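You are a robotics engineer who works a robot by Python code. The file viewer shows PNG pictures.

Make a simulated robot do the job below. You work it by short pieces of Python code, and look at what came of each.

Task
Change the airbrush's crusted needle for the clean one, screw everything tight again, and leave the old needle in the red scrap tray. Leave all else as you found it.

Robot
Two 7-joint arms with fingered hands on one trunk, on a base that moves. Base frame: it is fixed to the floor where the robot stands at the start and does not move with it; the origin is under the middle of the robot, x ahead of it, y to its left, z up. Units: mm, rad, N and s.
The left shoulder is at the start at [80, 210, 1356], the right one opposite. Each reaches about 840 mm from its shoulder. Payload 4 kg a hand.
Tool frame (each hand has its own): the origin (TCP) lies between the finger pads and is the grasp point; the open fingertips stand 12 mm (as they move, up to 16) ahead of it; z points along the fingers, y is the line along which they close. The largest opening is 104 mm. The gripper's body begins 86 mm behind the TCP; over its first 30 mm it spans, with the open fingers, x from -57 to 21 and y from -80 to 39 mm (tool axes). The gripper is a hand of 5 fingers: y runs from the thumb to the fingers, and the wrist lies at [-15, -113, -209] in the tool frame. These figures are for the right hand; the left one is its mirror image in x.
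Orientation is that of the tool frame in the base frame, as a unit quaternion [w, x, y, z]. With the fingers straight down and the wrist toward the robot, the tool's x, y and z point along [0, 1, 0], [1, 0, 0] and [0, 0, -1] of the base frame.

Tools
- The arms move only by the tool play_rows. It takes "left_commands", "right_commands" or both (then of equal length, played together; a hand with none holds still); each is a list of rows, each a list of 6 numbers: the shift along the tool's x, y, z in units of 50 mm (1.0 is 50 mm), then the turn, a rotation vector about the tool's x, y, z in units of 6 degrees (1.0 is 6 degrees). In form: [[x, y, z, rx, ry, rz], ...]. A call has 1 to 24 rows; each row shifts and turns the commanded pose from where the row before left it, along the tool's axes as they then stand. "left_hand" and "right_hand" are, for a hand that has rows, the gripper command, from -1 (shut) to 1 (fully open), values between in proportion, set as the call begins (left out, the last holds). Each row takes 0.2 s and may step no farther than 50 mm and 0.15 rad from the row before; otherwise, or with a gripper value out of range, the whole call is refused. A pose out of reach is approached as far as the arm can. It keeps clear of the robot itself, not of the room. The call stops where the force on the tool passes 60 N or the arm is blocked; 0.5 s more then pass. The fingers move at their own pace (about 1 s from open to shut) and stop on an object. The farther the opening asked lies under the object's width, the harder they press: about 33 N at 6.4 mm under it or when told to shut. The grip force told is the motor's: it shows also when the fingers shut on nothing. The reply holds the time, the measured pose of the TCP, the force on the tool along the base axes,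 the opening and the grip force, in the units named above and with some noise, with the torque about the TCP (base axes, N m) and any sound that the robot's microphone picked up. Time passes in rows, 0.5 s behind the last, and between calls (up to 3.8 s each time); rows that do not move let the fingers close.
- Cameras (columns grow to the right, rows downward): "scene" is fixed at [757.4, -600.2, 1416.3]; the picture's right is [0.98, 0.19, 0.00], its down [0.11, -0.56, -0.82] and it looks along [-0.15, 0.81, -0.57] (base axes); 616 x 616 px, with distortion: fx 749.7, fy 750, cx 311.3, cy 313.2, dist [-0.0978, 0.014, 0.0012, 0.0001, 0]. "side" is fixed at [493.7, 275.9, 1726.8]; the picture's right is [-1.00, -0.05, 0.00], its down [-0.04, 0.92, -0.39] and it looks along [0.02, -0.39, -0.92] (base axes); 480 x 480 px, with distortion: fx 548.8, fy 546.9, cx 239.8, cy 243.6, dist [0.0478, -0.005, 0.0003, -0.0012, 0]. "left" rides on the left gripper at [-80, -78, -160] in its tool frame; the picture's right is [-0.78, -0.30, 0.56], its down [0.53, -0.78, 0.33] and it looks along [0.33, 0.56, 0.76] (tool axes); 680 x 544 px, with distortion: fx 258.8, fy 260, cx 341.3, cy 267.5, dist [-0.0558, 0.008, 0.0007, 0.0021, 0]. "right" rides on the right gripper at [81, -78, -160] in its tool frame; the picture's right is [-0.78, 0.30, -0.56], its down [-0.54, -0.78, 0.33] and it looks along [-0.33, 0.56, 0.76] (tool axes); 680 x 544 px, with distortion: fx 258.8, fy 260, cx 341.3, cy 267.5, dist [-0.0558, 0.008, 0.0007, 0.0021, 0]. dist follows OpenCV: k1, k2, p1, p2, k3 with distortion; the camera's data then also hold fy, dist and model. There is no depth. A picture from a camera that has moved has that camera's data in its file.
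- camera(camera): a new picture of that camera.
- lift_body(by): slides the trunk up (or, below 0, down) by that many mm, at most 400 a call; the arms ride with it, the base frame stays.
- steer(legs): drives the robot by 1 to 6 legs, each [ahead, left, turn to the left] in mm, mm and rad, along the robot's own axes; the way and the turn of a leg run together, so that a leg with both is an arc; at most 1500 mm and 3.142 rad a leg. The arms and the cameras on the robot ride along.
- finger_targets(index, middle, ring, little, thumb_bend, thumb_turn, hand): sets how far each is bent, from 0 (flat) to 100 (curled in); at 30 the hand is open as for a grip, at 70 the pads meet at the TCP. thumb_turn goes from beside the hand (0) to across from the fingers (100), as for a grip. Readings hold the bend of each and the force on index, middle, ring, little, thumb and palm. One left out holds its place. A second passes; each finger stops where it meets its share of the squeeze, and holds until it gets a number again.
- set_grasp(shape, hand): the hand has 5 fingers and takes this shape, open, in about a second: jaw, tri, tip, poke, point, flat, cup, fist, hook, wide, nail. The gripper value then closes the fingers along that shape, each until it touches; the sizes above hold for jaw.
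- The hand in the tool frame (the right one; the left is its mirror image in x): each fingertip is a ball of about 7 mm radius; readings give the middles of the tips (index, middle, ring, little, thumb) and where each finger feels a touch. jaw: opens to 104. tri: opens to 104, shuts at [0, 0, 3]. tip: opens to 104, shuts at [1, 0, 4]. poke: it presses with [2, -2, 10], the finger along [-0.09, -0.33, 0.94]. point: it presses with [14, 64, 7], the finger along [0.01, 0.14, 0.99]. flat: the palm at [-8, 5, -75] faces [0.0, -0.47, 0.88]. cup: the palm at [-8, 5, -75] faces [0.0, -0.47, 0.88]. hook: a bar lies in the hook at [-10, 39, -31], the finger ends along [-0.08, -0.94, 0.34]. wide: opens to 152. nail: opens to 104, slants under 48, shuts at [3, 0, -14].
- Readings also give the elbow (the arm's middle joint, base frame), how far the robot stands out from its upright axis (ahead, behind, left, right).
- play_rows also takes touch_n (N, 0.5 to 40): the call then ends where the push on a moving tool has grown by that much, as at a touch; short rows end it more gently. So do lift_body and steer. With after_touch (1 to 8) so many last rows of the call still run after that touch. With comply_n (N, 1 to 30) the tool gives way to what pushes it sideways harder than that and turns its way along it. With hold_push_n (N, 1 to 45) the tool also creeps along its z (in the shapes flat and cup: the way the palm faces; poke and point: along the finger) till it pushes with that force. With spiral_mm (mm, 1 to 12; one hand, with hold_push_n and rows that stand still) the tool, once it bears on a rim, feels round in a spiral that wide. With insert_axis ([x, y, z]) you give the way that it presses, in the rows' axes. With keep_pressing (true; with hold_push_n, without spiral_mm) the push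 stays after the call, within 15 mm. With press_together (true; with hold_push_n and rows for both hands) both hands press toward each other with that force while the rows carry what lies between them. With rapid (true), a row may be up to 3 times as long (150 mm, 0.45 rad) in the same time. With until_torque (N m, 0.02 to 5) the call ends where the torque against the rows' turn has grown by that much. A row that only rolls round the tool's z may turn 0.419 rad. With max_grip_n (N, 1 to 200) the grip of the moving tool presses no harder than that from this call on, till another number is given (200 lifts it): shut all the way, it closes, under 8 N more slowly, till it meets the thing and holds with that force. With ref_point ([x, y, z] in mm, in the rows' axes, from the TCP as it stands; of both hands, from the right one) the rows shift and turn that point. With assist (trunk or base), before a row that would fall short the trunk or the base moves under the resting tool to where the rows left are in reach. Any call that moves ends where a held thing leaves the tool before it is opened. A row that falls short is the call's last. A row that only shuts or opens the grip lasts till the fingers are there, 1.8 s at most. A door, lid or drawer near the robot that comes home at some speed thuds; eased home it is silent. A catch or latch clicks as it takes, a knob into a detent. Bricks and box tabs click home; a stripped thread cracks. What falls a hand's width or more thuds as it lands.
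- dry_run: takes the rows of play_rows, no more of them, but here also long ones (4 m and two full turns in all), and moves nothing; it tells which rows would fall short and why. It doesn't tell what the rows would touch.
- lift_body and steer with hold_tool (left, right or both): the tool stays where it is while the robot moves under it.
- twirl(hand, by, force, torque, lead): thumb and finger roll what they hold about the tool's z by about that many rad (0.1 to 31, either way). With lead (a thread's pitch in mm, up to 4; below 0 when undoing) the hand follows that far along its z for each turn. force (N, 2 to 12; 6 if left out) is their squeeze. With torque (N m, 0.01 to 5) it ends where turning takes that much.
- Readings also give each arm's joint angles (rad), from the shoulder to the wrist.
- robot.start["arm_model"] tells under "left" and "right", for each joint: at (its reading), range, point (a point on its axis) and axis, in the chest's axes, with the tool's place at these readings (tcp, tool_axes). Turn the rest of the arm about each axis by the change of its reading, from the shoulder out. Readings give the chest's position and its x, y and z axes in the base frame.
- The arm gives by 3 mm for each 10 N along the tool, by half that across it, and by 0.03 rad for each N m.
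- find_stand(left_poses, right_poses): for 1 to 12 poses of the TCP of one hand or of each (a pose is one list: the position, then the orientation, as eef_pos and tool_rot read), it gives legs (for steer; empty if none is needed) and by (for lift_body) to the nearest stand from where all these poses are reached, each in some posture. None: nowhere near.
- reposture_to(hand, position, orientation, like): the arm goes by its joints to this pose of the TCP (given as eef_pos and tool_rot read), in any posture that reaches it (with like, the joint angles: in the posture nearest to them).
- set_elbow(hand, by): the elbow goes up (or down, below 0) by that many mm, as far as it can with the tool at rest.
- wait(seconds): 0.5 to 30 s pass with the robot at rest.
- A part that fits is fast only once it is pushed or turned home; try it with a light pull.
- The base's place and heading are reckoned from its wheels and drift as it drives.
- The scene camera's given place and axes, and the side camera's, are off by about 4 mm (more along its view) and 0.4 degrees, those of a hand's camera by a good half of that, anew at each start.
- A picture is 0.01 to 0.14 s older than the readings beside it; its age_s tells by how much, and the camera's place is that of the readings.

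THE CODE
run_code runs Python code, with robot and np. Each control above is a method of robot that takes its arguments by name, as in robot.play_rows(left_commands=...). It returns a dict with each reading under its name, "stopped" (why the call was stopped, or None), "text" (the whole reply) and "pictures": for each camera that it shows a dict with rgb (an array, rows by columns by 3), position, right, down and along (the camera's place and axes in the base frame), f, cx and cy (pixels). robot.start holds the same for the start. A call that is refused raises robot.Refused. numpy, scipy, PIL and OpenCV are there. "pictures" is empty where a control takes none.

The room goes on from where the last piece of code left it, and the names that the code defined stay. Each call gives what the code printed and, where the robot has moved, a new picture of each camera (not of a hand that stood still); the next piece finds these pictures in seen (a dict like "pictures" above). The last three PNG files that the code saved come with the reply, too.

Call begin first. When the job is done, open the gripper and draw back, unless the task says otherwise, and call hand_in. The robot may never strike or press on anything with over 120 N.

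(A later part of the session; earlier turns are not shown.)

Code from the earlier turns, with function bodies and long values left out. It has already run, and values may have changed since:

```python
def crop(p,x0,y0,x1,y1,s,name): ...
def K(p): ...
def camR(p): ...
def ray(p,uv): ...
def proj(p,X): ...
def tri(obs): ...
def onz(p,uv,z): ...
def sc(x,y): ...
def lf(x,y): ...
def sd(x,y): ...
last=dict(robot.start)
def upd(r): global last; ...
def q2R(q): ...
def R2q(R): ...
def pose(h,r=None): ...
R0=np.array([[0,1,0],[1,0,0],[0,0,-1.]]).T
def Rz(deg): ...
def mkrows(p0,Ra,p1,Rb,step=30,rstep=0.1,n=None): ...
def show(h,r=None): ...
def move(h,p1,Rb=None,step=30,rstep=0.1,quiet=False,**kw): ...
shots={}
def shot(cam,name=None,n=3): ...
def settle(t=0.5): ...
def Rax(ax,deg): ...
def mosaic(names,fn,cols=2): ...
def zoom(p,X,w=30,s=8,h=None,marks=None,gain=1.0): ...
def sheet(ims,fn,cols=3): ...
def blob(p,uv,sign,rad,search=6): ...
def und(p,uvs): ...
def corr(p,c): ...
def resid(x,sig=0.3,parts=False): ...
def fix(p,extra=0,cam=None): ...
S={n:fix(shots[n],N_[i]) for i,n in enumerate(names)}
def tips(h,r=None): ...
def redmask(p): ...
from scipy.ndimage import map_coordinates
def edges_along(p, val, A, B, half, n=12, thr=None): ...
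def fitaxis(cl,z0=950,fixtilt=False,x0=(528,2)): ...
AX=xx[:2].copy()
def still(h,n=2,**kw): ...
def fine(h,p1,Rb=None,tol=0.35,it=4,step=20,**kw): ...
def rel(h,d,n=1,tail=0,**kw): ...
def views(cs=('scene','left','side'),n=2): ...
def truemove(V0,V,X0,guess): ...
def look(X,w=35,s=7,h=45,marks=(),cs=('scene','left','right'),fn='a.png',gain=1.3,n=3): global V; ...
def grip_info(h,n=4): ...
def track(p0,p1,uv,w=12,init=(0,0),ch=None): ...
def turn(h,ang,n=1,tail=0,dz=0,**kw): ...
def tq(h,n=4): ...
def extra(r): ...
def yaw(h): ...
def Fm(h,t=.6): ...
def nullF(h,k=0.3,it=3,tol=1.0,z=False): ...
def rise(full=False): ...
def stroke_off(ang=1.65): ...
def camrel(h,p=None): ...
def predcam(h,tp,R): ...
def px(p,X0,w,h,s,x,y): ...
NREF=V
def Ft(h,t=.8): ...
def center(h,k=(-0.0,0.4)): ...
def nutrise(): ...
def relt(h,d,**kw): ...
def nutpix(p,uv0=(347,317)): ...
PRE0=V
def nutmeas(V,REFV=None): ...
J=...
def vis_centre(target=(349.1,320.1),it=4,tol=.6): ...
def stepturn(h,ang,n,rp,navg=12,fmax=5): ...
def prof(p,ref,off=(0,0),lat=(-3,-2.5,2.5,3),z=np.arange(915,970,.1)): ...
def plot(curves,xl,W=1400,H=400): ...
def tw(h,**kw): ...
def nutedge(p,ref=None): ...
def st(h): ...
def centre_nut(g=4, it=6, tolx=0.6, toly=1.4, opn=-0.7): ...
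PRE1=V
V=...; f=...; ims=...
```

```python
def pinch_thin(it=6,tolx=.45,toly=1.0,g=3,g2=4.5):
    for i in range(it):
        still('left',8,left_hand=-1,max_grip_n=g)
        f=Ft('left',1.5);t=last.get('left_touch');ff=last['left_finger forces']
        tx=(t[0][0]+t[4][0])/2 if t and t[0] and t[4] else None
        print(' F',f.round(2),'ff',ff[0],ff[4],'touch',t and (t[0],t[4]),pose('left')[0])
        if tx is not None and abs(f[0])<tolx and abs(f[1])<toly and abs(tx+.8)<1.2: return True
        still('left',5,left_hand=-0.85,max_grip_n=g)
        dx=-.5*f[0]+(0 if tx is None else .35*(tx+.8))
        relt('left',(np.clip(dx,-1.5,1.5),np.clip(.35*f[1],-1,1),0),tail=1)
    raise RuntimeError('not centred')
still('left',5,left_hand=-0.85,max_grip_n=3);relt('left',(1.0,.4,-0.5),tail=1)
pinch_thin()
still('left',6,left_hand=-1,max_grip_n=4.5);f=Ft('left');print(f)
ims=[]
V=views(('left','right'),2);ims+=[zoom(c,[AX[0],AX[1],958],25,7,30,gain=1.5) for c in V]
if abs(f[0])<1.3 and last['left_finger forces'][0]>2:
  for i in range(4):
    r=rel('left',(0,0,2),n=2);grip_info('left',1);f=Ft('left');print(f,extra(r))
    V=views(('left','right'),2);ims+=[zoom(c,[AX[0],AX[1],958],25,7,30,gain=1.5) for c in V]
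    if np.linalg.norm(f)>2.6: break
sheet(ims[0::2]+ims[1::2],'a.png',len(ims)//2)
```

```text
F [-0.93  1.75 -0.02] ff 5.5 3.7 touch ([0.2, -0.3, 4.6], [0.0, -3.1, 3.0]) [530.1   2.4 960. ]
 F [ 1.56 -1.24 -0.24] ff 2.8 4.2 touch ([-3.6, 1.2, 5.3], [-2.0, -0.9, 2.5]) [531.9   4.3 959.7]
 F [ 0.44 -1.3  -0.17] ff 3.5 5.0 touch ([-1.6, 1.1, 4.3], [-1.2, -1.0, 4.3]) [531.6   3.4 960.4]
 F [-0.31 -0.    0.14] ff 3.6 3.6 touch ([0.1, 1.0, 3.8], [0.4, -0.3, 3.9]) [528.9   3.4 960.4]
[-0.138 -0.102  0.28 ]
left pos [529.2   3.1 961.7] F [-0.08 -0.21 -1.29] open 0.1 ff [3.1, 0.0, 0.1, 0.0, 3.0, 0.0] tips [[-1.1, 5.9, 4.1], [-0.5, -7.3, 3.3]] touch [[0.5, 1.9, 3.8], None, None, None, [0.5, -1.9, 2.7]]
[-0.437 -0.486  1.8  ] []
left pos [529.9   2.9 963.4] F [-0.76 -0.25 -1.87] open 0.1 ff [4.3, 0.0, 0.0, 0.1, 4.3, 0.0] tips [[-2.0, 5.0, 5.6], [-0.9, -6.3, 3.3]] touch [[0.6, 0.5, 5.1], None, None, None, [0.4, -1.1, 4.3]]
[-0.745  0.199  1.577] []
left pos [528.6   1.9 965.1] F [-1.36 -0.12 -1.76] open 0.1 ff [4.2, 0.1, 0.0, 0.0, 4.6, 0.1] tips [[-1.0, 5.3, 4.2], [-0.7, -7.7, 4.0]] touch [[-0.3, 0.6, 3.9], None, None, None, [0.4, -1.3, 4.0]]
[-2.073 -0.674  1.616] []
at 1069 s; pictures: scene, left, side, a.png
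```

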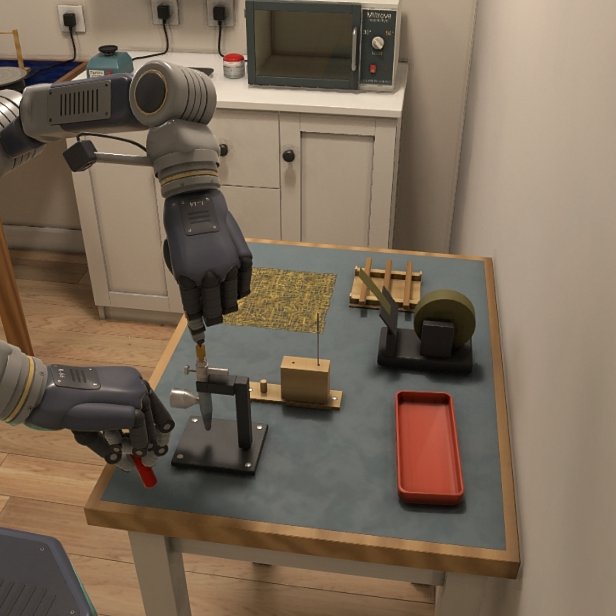

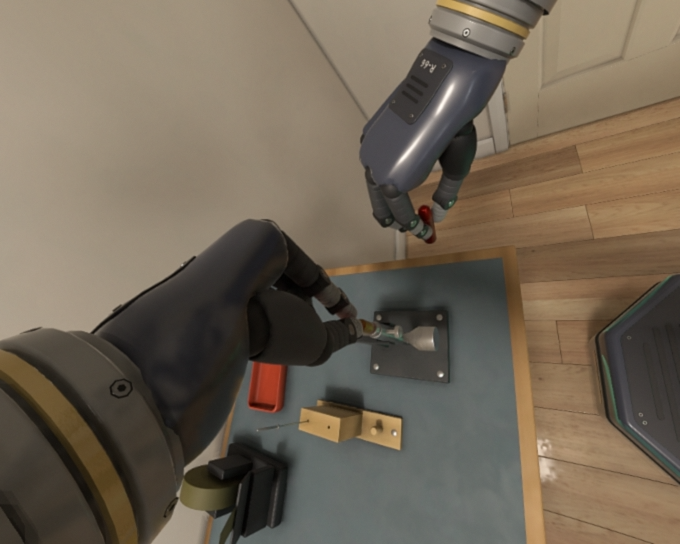

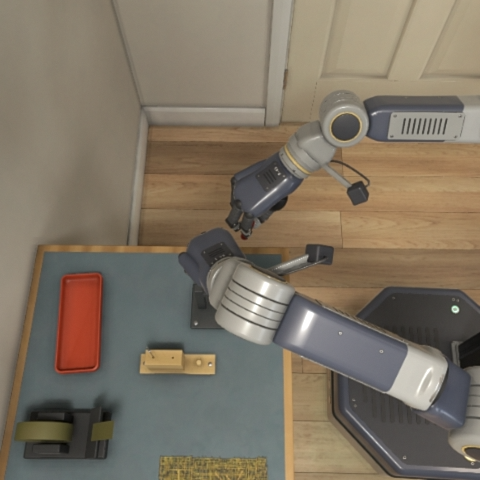

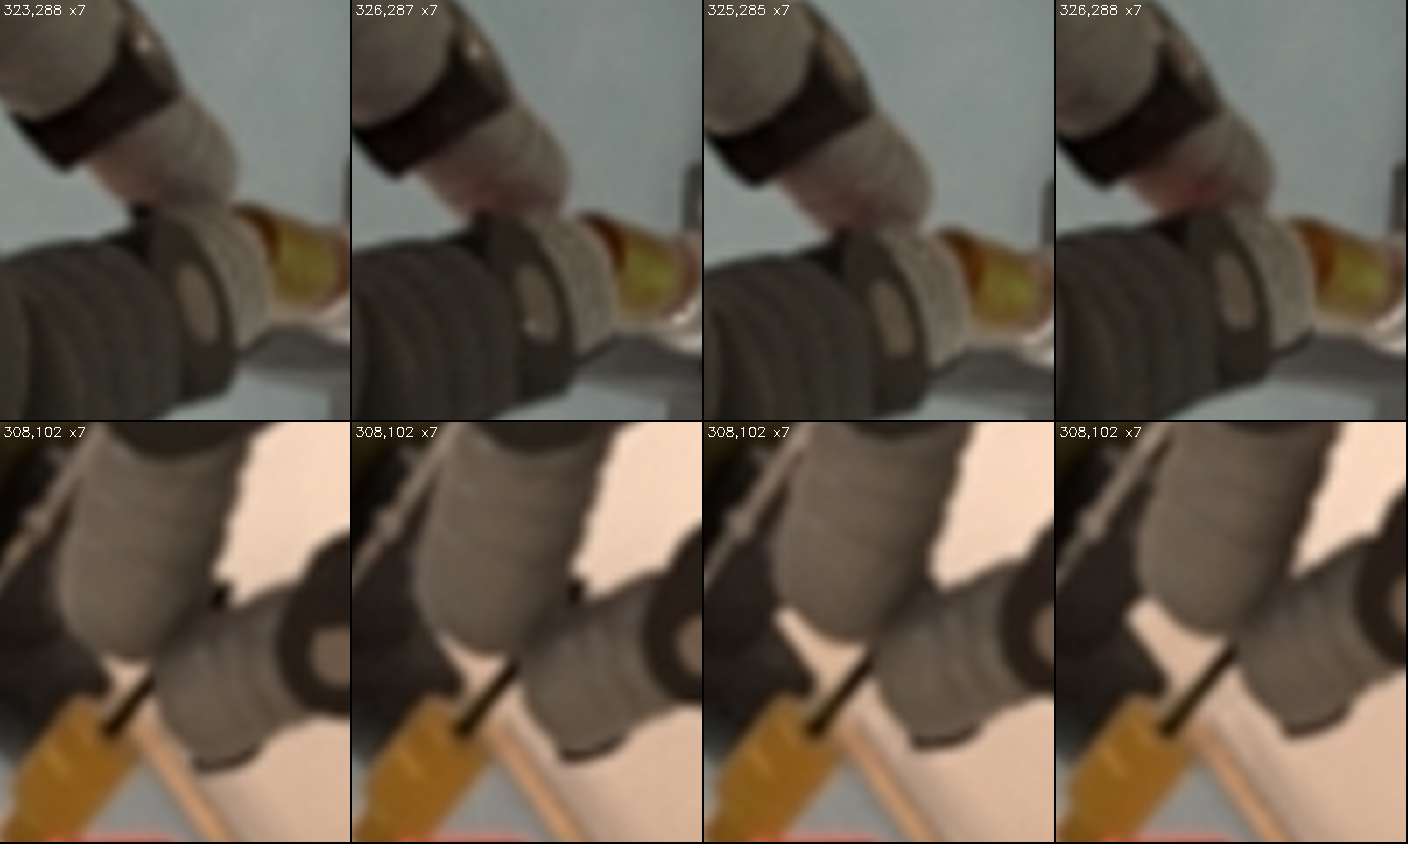

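```python
still('left',5,left_hand=-0.65,max_grip_n=4)
rel('left',(0,0,45),n=3)
move('left',(540,187,1000),Rax([1,0,0],-30)@Rz(-20)@R0,step=25)
move('left',(540,187,960),Rax([1,0,0],-30)@Rz(-20)@R0,step=25);settle(1)
V=views(('scene','left','right'),8);nutmeas(V);print(nutedge(V[2]))
sheet([zoom(c,[AX[0],AX[1],944],16,12,26,gain=1.4) for c in (NREF[0],NREF[1],NREF[2],V[0],V[1],V[2])],'a.png',3)
```

```text
left t 1074.8 pos [538.6 184.4 999. ] rot [-29.49  -5.11 -19.28] F [0.3, -0.4, 0.3] open 18.3 grip 0.1 stopped None
left t 1075.7 pos [540.8 187.7 962.5] rot [-30.06  -5.19 -19.35] F [0.4, 0.5, 0.1] open 18.3 grip 0.0 stopped None
scene nut [ 0.062 -0.571] tail [0.341 0.076] body [ 0.001 -0.009] nut rise mm 0.73 tail rise -0.15
left nut [-1.047  2.905] tail [-1.785  4.066] body [-1.329  2.889] nut rise mm 0.1 tail rise -1.45
right nut [ 0.726 -0.725] tail [ 0.572 -0.07 ] body [0.516 0.223] nut rise mm 0.71 tail rise 0.21
([np.float64(-0.44), np.float64(0.8)], 'tail', 965.45, array([0.19, 0.02]))
at 1077 s; pictures: scene, left, side, a.png
```

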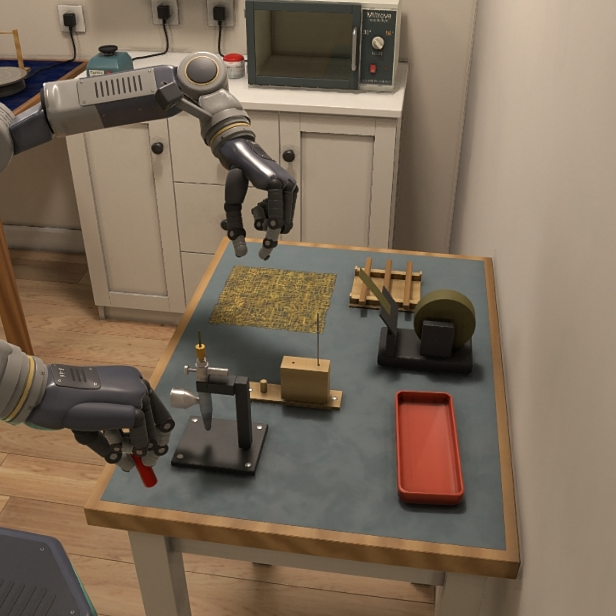

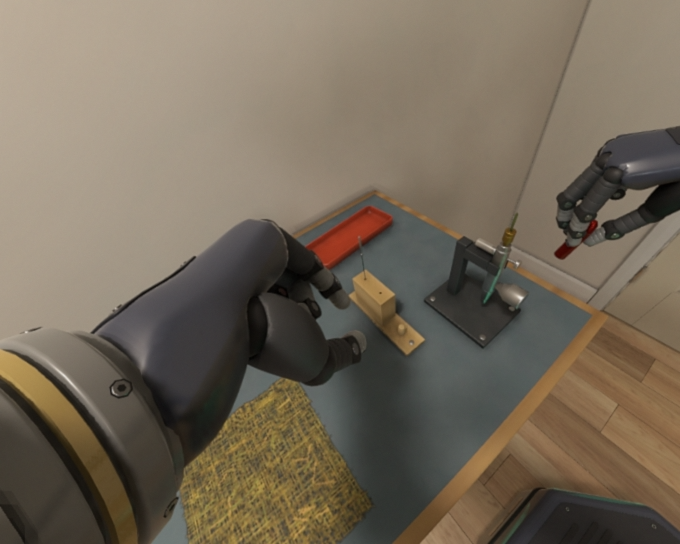

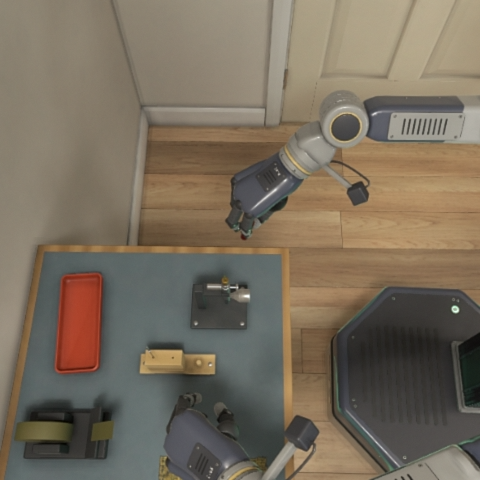

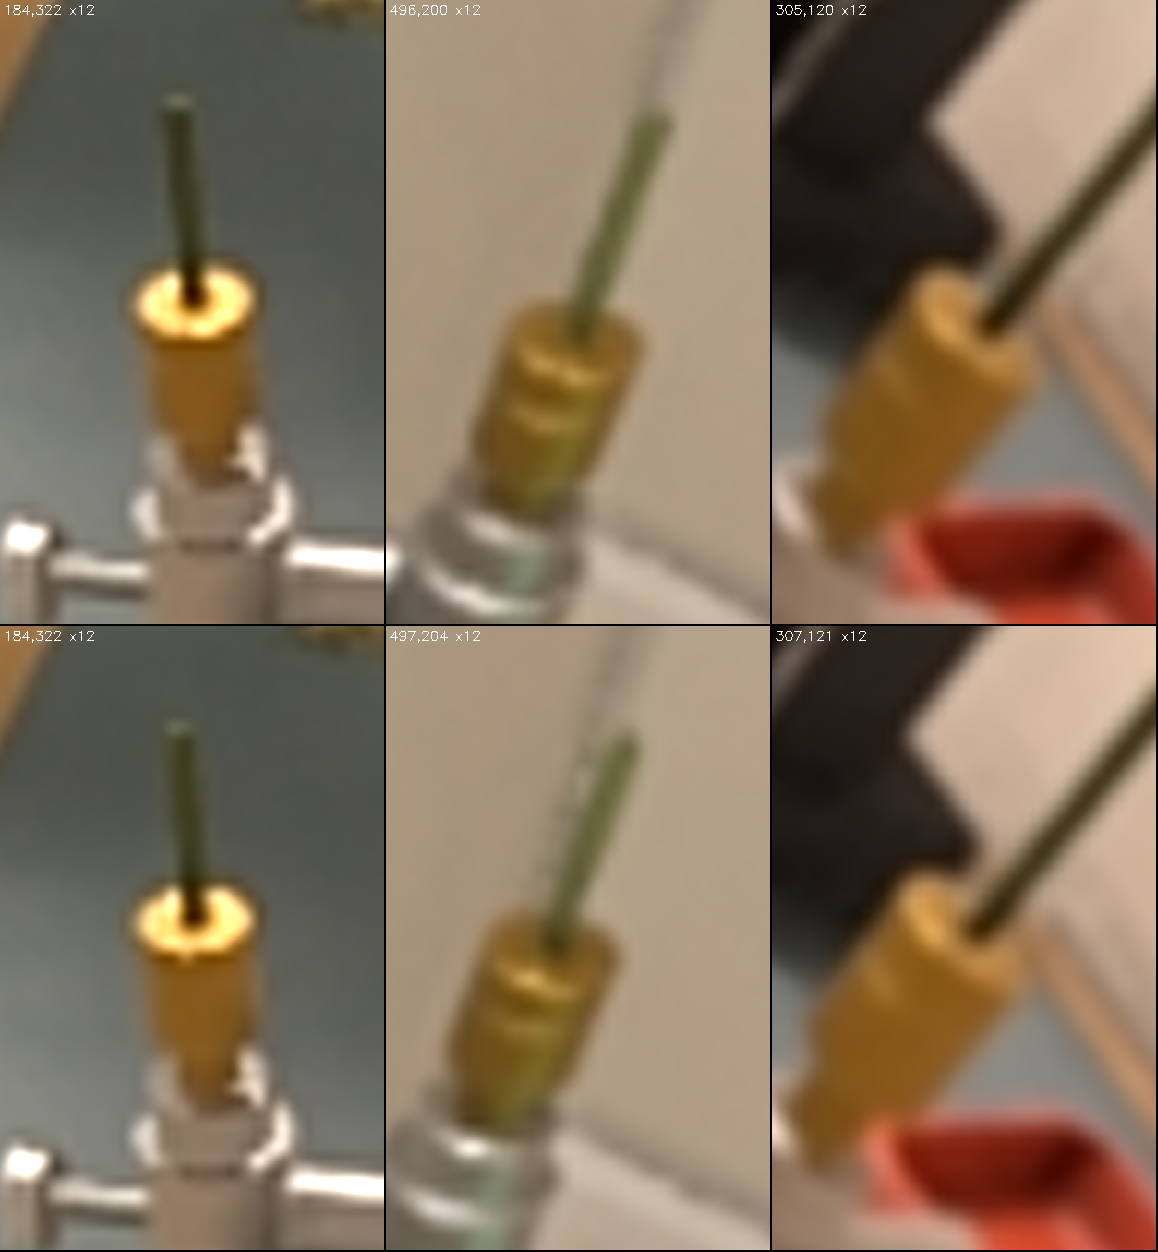

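```python
LOOSE=V
def tailpix(p,uv0=(343,317.7)):
    # far end of the dark tail in the left camera
    g=p['rgbf'];v=g[...,2]*1.0
    d=np.array([.945,.325]);n=np.array([-.325,.945]);best=None
    s=np.arange(2,7.1,.5);t=np.arange(-4,4.01,.1)
    def samp(c): return map_coordinates(v,[c[...,1],c[...,0]],order=3)
    pr=samp(np.array(uv0)+s[:,None,None]*d+t[None,:,None]*n).mean(0);t0=t[pr.argmin()]
    s=np.arange(-7,7,.1);q=samp(np.array(uv0)+t0*n+s[:,None]*d);lo=q[(s>2)&(s<6)].mean();hi=q[:15].mean()
    s0=s[np.argmax(q<(lo+hi)/2)]
    return np.array(uv0)+t0*n+(s0+1)*d
print(tailpix(PRE1[1]))
move('left',(535,90,1030),Rz(-60)@R0,step=25)
move('left',(530,3,1000),Rz(-60)@R0,step=15);settle()
move('left',(530,3,959.5),Rz(-60)@R0,step=8,touch_n=3);settle();show('left')
def vis_tail(target=(342.8,317.7),it=5,tol=.6):
    for i in range(it):
        u=tailpix(shot('left',n=2));d=np.linalg.solve(J[:,:2],u-np.array(target));print(' vis',u.round(2),d.round(2),pose('left')[0])
        if np.linalg.norm(d)<tol: break
        relt('left',np.r_[np.clip(d,-3,3)*.7,0],tail=2)
vis_tail()
still('left',8,left_hand=-0.85,max_grip_n=3)
pinch_thin()
still('left',10,left_hand=-1,max_grip_n=8);settle(1.5);grip_info('left',1);f=Ft('left');print(f)
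```

```text
[341.612 317.434]
left t 1079.5 pos [ 533.3   89.4 1029. ] rot [  0.17   0.17 -59.51] F [0.7, 0.2, -0.3] open 18.3 grip 0.0 stopped None
left t 1081.4 pos [ 532.1    2.4 1000.6] rot [  0.08   0.25 -59.87] F [0.4, 0.0, 0.4] open 18.3 grip 0.1 stopped None
left t 1084.0 pos [530.    4.9 958.7] rot [ -0.42  -0.25 -60.45] F [-0.9, -0.1, 0.2] open 18.3 grip 0.0 stopped None
left t 1084.5 pos [529.9   4.9 958.6] rot [ -0.42  -0.25 -60.45] F [-0.9, 0.6, 0.1] open 18.3 grip 0.0 stopped None
 vis [342.46 314.98] [-0.47  2.04] [529.9   4.9 958.6]
 vis [341.67 317.56] [0.85 0.56] [529.4   2.7 958.8]
 vis [341.64 317.66] [0.9  0.51] [529.4   2.8 958.8]
 vis [343.79 318.18] [-0.65 -0.74] [531.2   2.1 959.2]
 vis [343.57 317.26] [-0.73 -0.01] [531.7   4.1 958.5]
 F [-0.71 -0.3   0.03] ff 3.7 3.9 touch ([0.4, 1.2, 3.8], [0.2, -0.8, 3.8]) [529.3   3.4 959.6]
 F [-0.13 -0.14 -0.3 ] ff 3.2 3.5 touch ([-0.5, 0.8, 4.2], [-0.7, -0.8, 3.4]) [530.9   3.  959.4]
left pos [531.    3.  959.3] F [-0.16  0.61 -0.21] open 0.0 ff [4.1, 0.0, 0.1, 0.1, 4.3, 0.1] tips [[-1.8, 6.2, 3.2], [-0.5, -7.1, 3.0]] touch [[-1.4, 1.5, 3.0], None, None, None, [-1.1, -1.3, 3.5]]
[-0.088 -0.108 -0.   ]
at 1105 s; pictures: scene, left, side
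```

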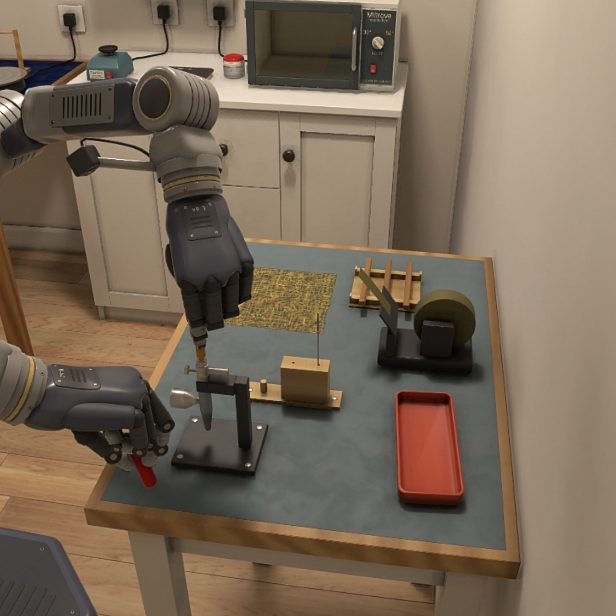

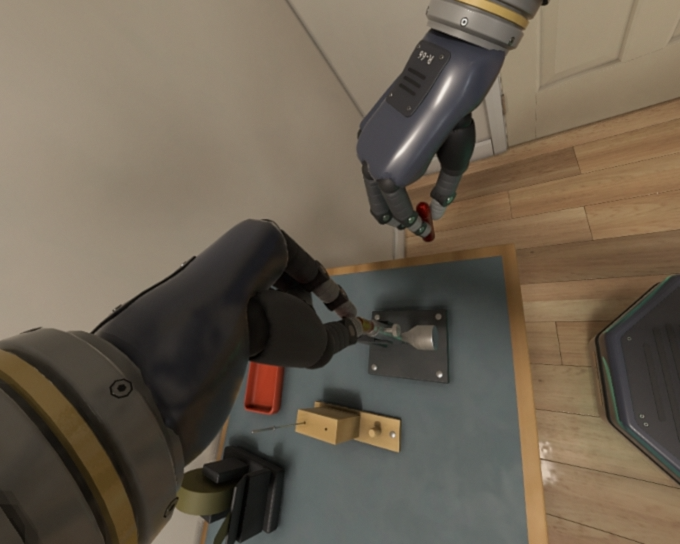

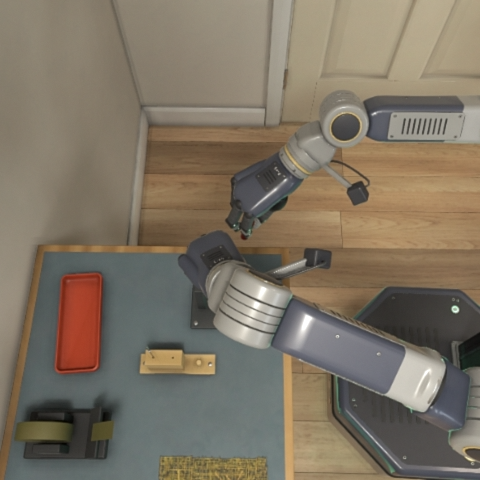

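```python
for g in (8,9,10,11):
    still('left',8,left_hand=-1,max_grip_n=g);ff=last['left_finger forces'];f=Ft('left');print(g,ff,last['left_grasp_force'],f,np.array(last['left_fingertips'])[[0,4]].tolist())
    if ff[0]>7 or abs(f[0])>1.2: break
```

```text
8 [4.1, 0.0, 0.0, 0.0, 4.3, 0.0] 4.6 [-0.242 -0.08   0.09 ] [[-1.8, 6.2, 3.2], [-0.5, -7.1, 3.0]]
9 [5.3, 0.0, 0.0, 0.0, 5.7, 0.0] 4.9 [-0.387 -0.595 -0.403] [[-0.8, 5.0, 4.2], [0.0, -7.5, 2.6]]
10 [5.4, 0.1, 0.1, 0.1, 6.0, 0.0] 6.1 [-0.437 -0.648 -0.203] [[-0.8, 5.0, 4.2], [0.0, -7.5, 2.6]]
11 [5.8, 0.0, 0.1, 0.1, 6.3, 0.0] 6.0 [-0.66  -0.741 -0.133] [[-0.8, 5.0, 4.2], [0.0, -7.5, 2.6]]
at 1116 s; pictures: scene, side
```

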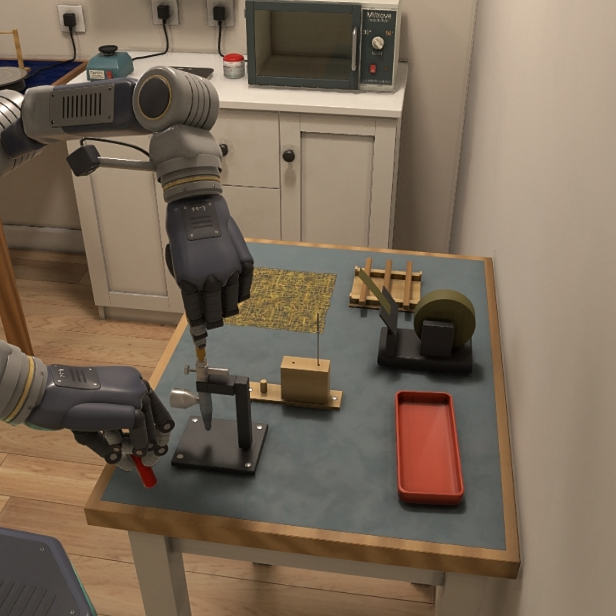

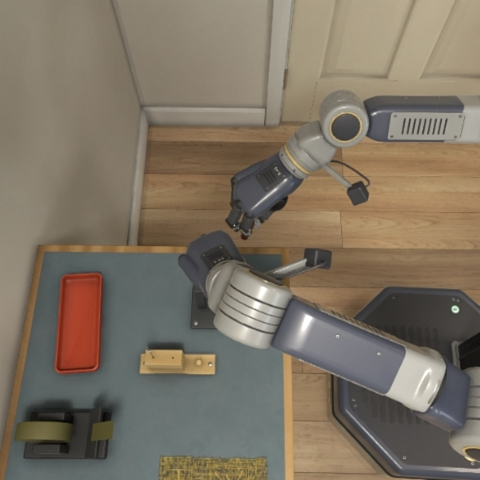

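```python
ims=[]
V=views(('left','right'),2);ims+=[zoom(c,[AX[0],AX[1],958],25,7,30,gain=1.5) for c in V]
for i in range(4):
    r=rel('left',(0,0,2),n=1);f=Ft('left',.6);ff=last['left_finger forces'];print(pose('left')[0],f,ff[0],ff[4],last.get('left_touch'),extra(r))
    V=views(('left','right'),2);ims+=[zoom(c,[AX[0],AX[1],958],25,7,30,gain=1.5) for c in V]
    if abs(f[0])>2.2 or ff[0]<1: break
sheet(ims[0::2]+ims[1::2],'a.png',len(ims)//2)
```

```text
[530.3   2.1 960.5] [-0.18  -0.858  1.176] 5.5 6.4 [[0.5, 1.0, 4.2], None, None, None, [0.4, -2.6, 4.2]] []
[527.6   3.7 962.1] [-2.22  -3.395  2.086] 0.1 13.7 [None, None, None, None, [1.0, -1.5, 2.5]] []
at 1118 s; pictures: scene, side, a.png
```

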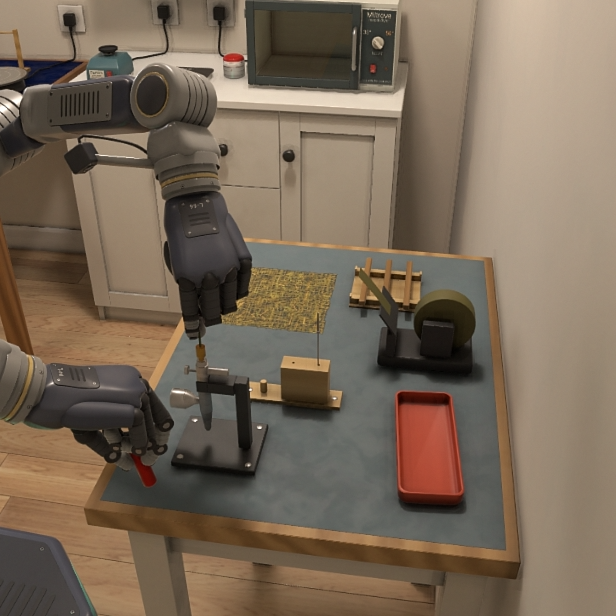

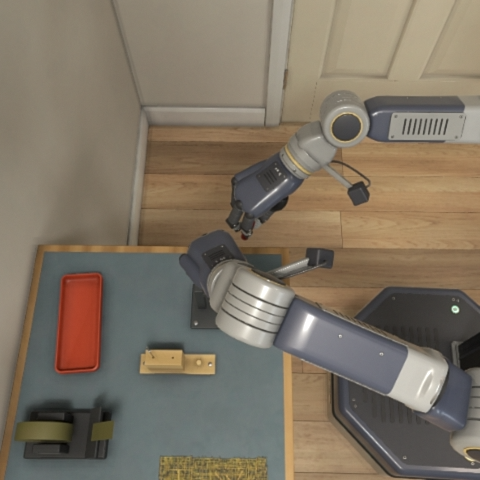

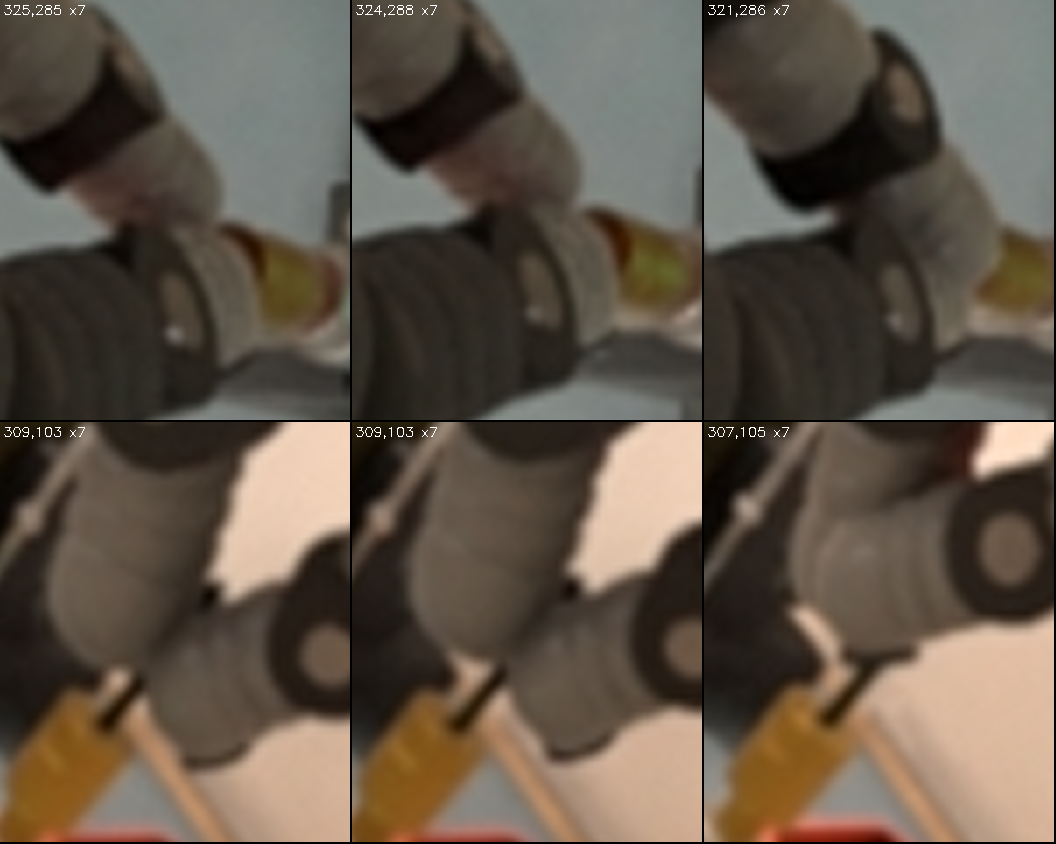

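```python
still('left',3,left_hand=-1,max_grip_n=2);print(last['left_fingertips'],Ft('left'))
relt('left',(-2,0,0),tail=1);print(last['left_fingertips'],Ft('left'))
for i in range(3):
    rel('left',(0,0,7),n=2);print(pose('left')[0],Ft('left'),last['left_finger forces'])
still('left',6,left_hand=-0.7,max_grip_n=4);print(last['left_fingertips'],Ft('left'))
rel('left',(0,0,30),n=2)
V=look([AX[0],AX[1],955],w=30,s=8,h=40,marks=[[AX[0],AX[1],z] for z in (944,965)],fn='a.png');print(nutedge(V[2]))
for tp,R in [((489,95,870),Rz(25)@R0),((600,190,870),Rz(15)@R0),((640,200,860),Rz(0)@R0),((640,195,880),Rax([1,0,0],-15)@Rz(0)@R0),((540,95,900),Rax([1,0,0],-15)@Rz(5)@R0)]:
    q=predcam('left',tp,R);print(q['position'],proj(q,[[529,2,z] for z in (920,945,965)]).round(0).tolist(),proj(q,[[638,106,z] for z in (858,908,935)]).round(0).tolist())
```

```text
[[-2.5, -2.9, 2.3], [9.2, -2.9, -54.4], [24.8, -5.5, -62.3], [36.8, -6.7, -66.9], [3.2, -7.1, 2.5]] [-7.12  -4.821  0.021]
[[-2.8, -0.8, 3.4], [8.6, -2.7, -51.5], [24.8, -5.6, -59.5], [36.0, -8.3, -65.0], [2.0, -7.4, 4.2]] [-3.554 -3.466  0.415]
[526.6   1.9 971.2] [-2.832 -2.558 -0.871] [0.0, 0.0, 0.0, 0.0, 0.0, 0.0]
[528.    2.  978.9] [ 0.252  0.087 -0.248] [0.0, 0.0, 0.0, 0.0, 0.1, 0.1]
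[528.    3.9 983.1] [-0.26  -0.17   0.008] [0.1, 0.1, 0.0, 0.1, 0.0, 0.0]
[[0.7, 14.8, 3.4], [8.8, -3.9, -46.3], [24.7, -7.7, -56.1], [36.3, -8.1, -62.7], [0.7, -15.4, 2.3]] [-0.221  0.047 -0.15 ]
([np.float64(-0.55), np.float64(0.89)], 'tail', 965.55, array([-0.07, -0.36]))
[ 454.637  -11.02  1028.353] [[462.0, 199.0], [448.0, 164.0], [433.0, 125.0]] [[352.0, 172.0], [321.0, 137.0], [300.0, 113.0]]
[ 547.748   91.558 1028.353] [[3506.0, 855.0], [163525.0, 22720.0], [-388602737.0, -35331224.0]] [[452.0, 240.0], [430.0, 201.0], [413.0, 170.0]]
[ 564.05   118.436 1018.353] [[180505.0, -1578.0], [-364394114.0, 25692434.0], [-34753.0, 4769.0]] [[467.0, 250.0], [447.0, 209.0], [430.0, 174.0]]
[ 564.05   157.2   1054.068] [[1103.0, 358.0], [2084.0, 376.0], [8724.0, 374.0]] [[460.0, 282.0], [464.0, 247.0], [466.0, 219.0]]
[ 471.448   51.106 1075.701] [[483.0, 274.0], [489.0, 253.0], [496.0, 231.0]] [[328.0, 248.0], [307.0, 220.0], [293.0, 201.0]]
at 1130 s; pictures: scene, left, side, a.png
```

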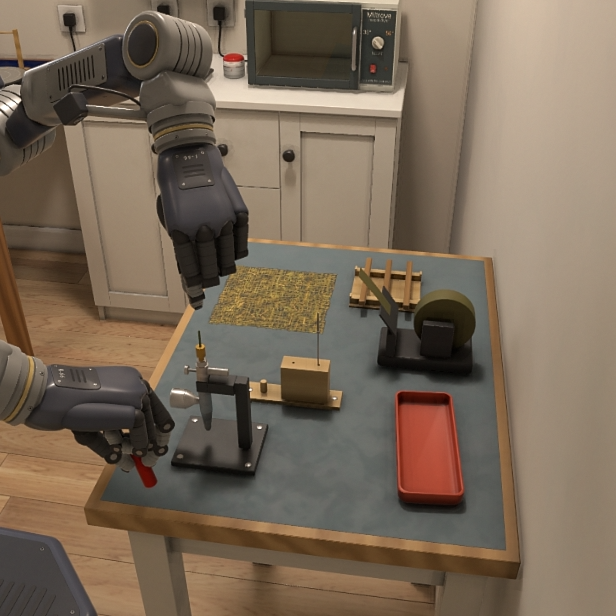

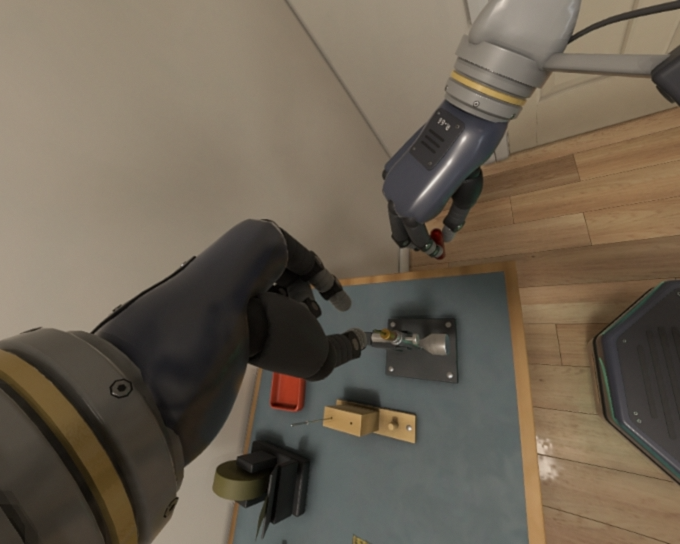

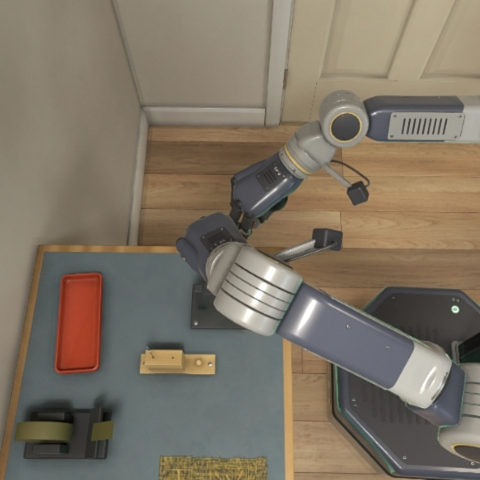

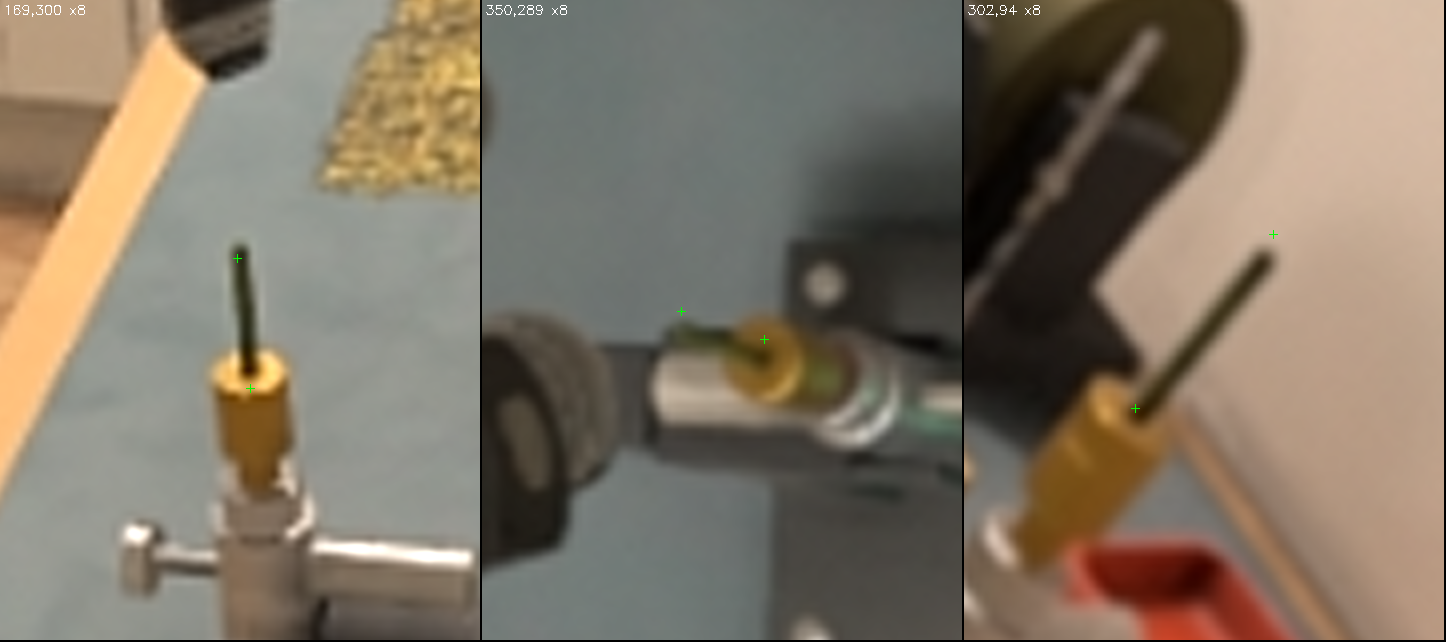

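```python
s=fix(shot('scene'));d=S['D0'];d1=fix(shots['D1'])
print('tape end',tri([(s,(359,270)),(d1,(93,431))]),'base corner',onz(s,(378,365),800),onz(d1,(108,410),820),onz(d1,(108,458),820))
print('table',onz(s,(86,512),800),onz(s,(520,565),800),'tray',[onz(s,uv,818).tolist() for uv in ((397,392),(452,393),(464,499),(400,497))])
print('cloth',onz(s,(208,323),800),onz(s,(325,332),800))
move('left',(487,100,1010),Rz(15)@R0,step=15,rstep=.1)
r=move('left',(487,100,865),Rz(15)@R0,step=12,touch_n=4);settle(1)
CN=fix(shot('left',n=6));print(CN['position'])
sheet([zoom(CN,[AX[0],AX[1],945],55,8,60,gain=1.4)],'a.png',1)
```

```text
tape end (array([682.3, 221.8, 931.5]), [12.8, 12.8]) base corner [704.5 192.9 800. ] [705.1 185.6 820. ] [694.5 255.3 820. ]
table [ 427.5 -119.9  800. ] [ 880.9 -102.4  800. ] tray [[735.3, 120.3, 818.0], [802.9, 131.1, 818.0], [821.4, -41.0, 818.0], [754.4, -50.3, 818.0]]
cloth [452.4 243.8 800. ] [622.1 254.  800. ]
left t 1133.1 pos [ 485.7  100.6 1011.5] rot [ 0.   -0.16 15.11] F [0.7, -0.4, 0.0] open 14.7 grip 0.1 stopped None
left t 1139.3 pos [487.9  98.9 864.3] rot [ 0.   -0.16 15.11] F [0.0, -0.6, 0.2] open 14.7 grip 0.1 stopped None
[ 436.448    0.794 1021.828]
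at 1140 s; pictures: scene, left, side, a.png
```

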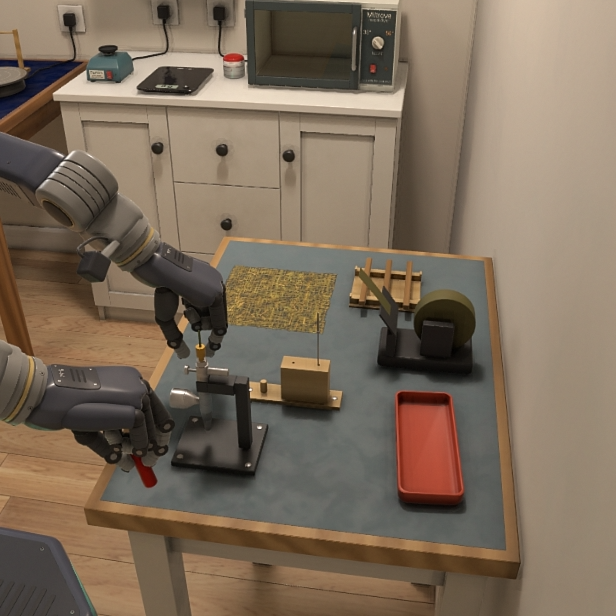

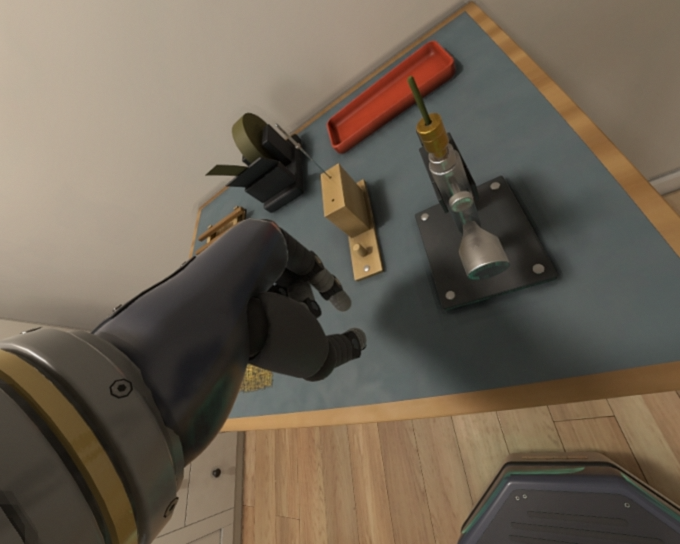

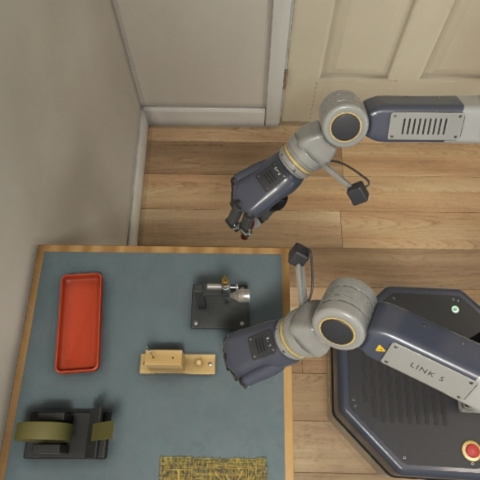

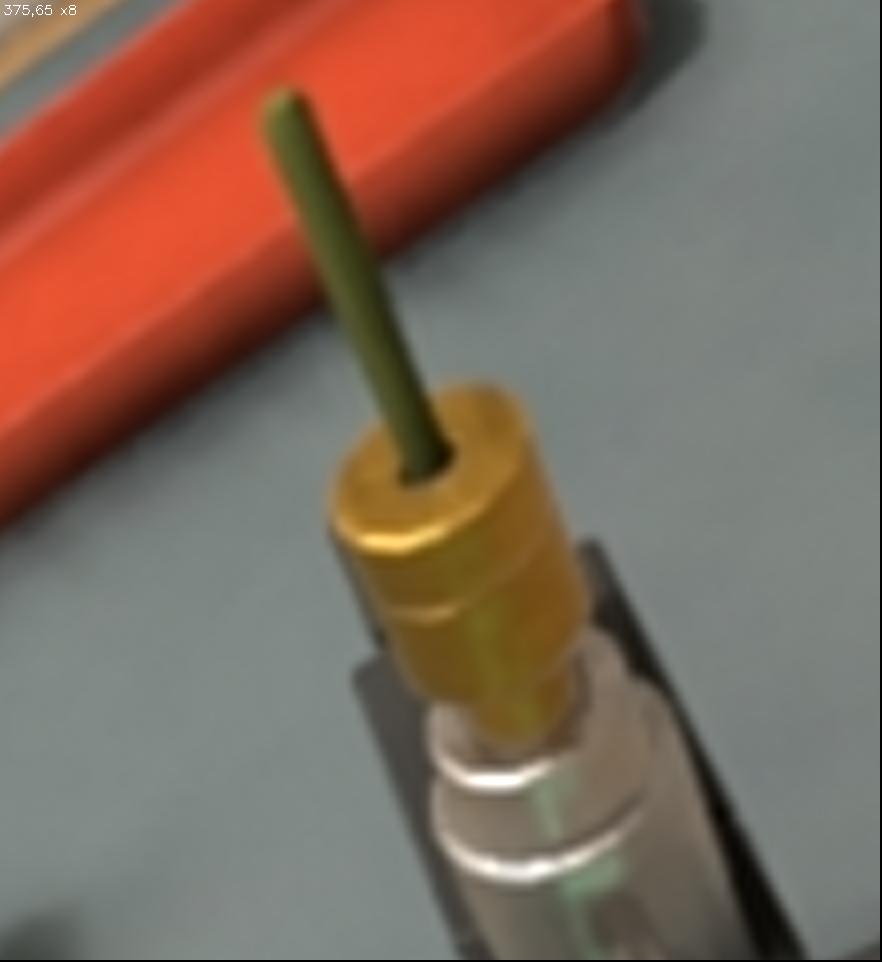

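```python
move('left',(487,190,900),Rz(5)@R0,step=20)
r=move('left',(595,195,865),Rz(5)@R0,step=12,touch_n=4);settle(1)
CC=fix(shot('left',n=6));print(CC['position'])
sheet([zoom(CC,[638,106,895],55,8,60,gain=1.3),zoom(CC,[572,105,825],55,8,60,gain=1.3)],'a.png',2)
```

```text
left t 1141.9 pos [487.6 189.8 899.9] rot [0.   0.16 5.11] F [-0.7, 0.3, 0.3] open 14.7 grip 0.0 stopped None
left t 1146.8 pos [593.4 195.3 863.6] rot [0.   0.16 5.11] F [-0.5, 0.1, 0.3] open 14.7 grip 0.1 stopped None
[ 525.882  109.812 1021.517]
at 1148 s; pictures: scene, left, side, a.png
```

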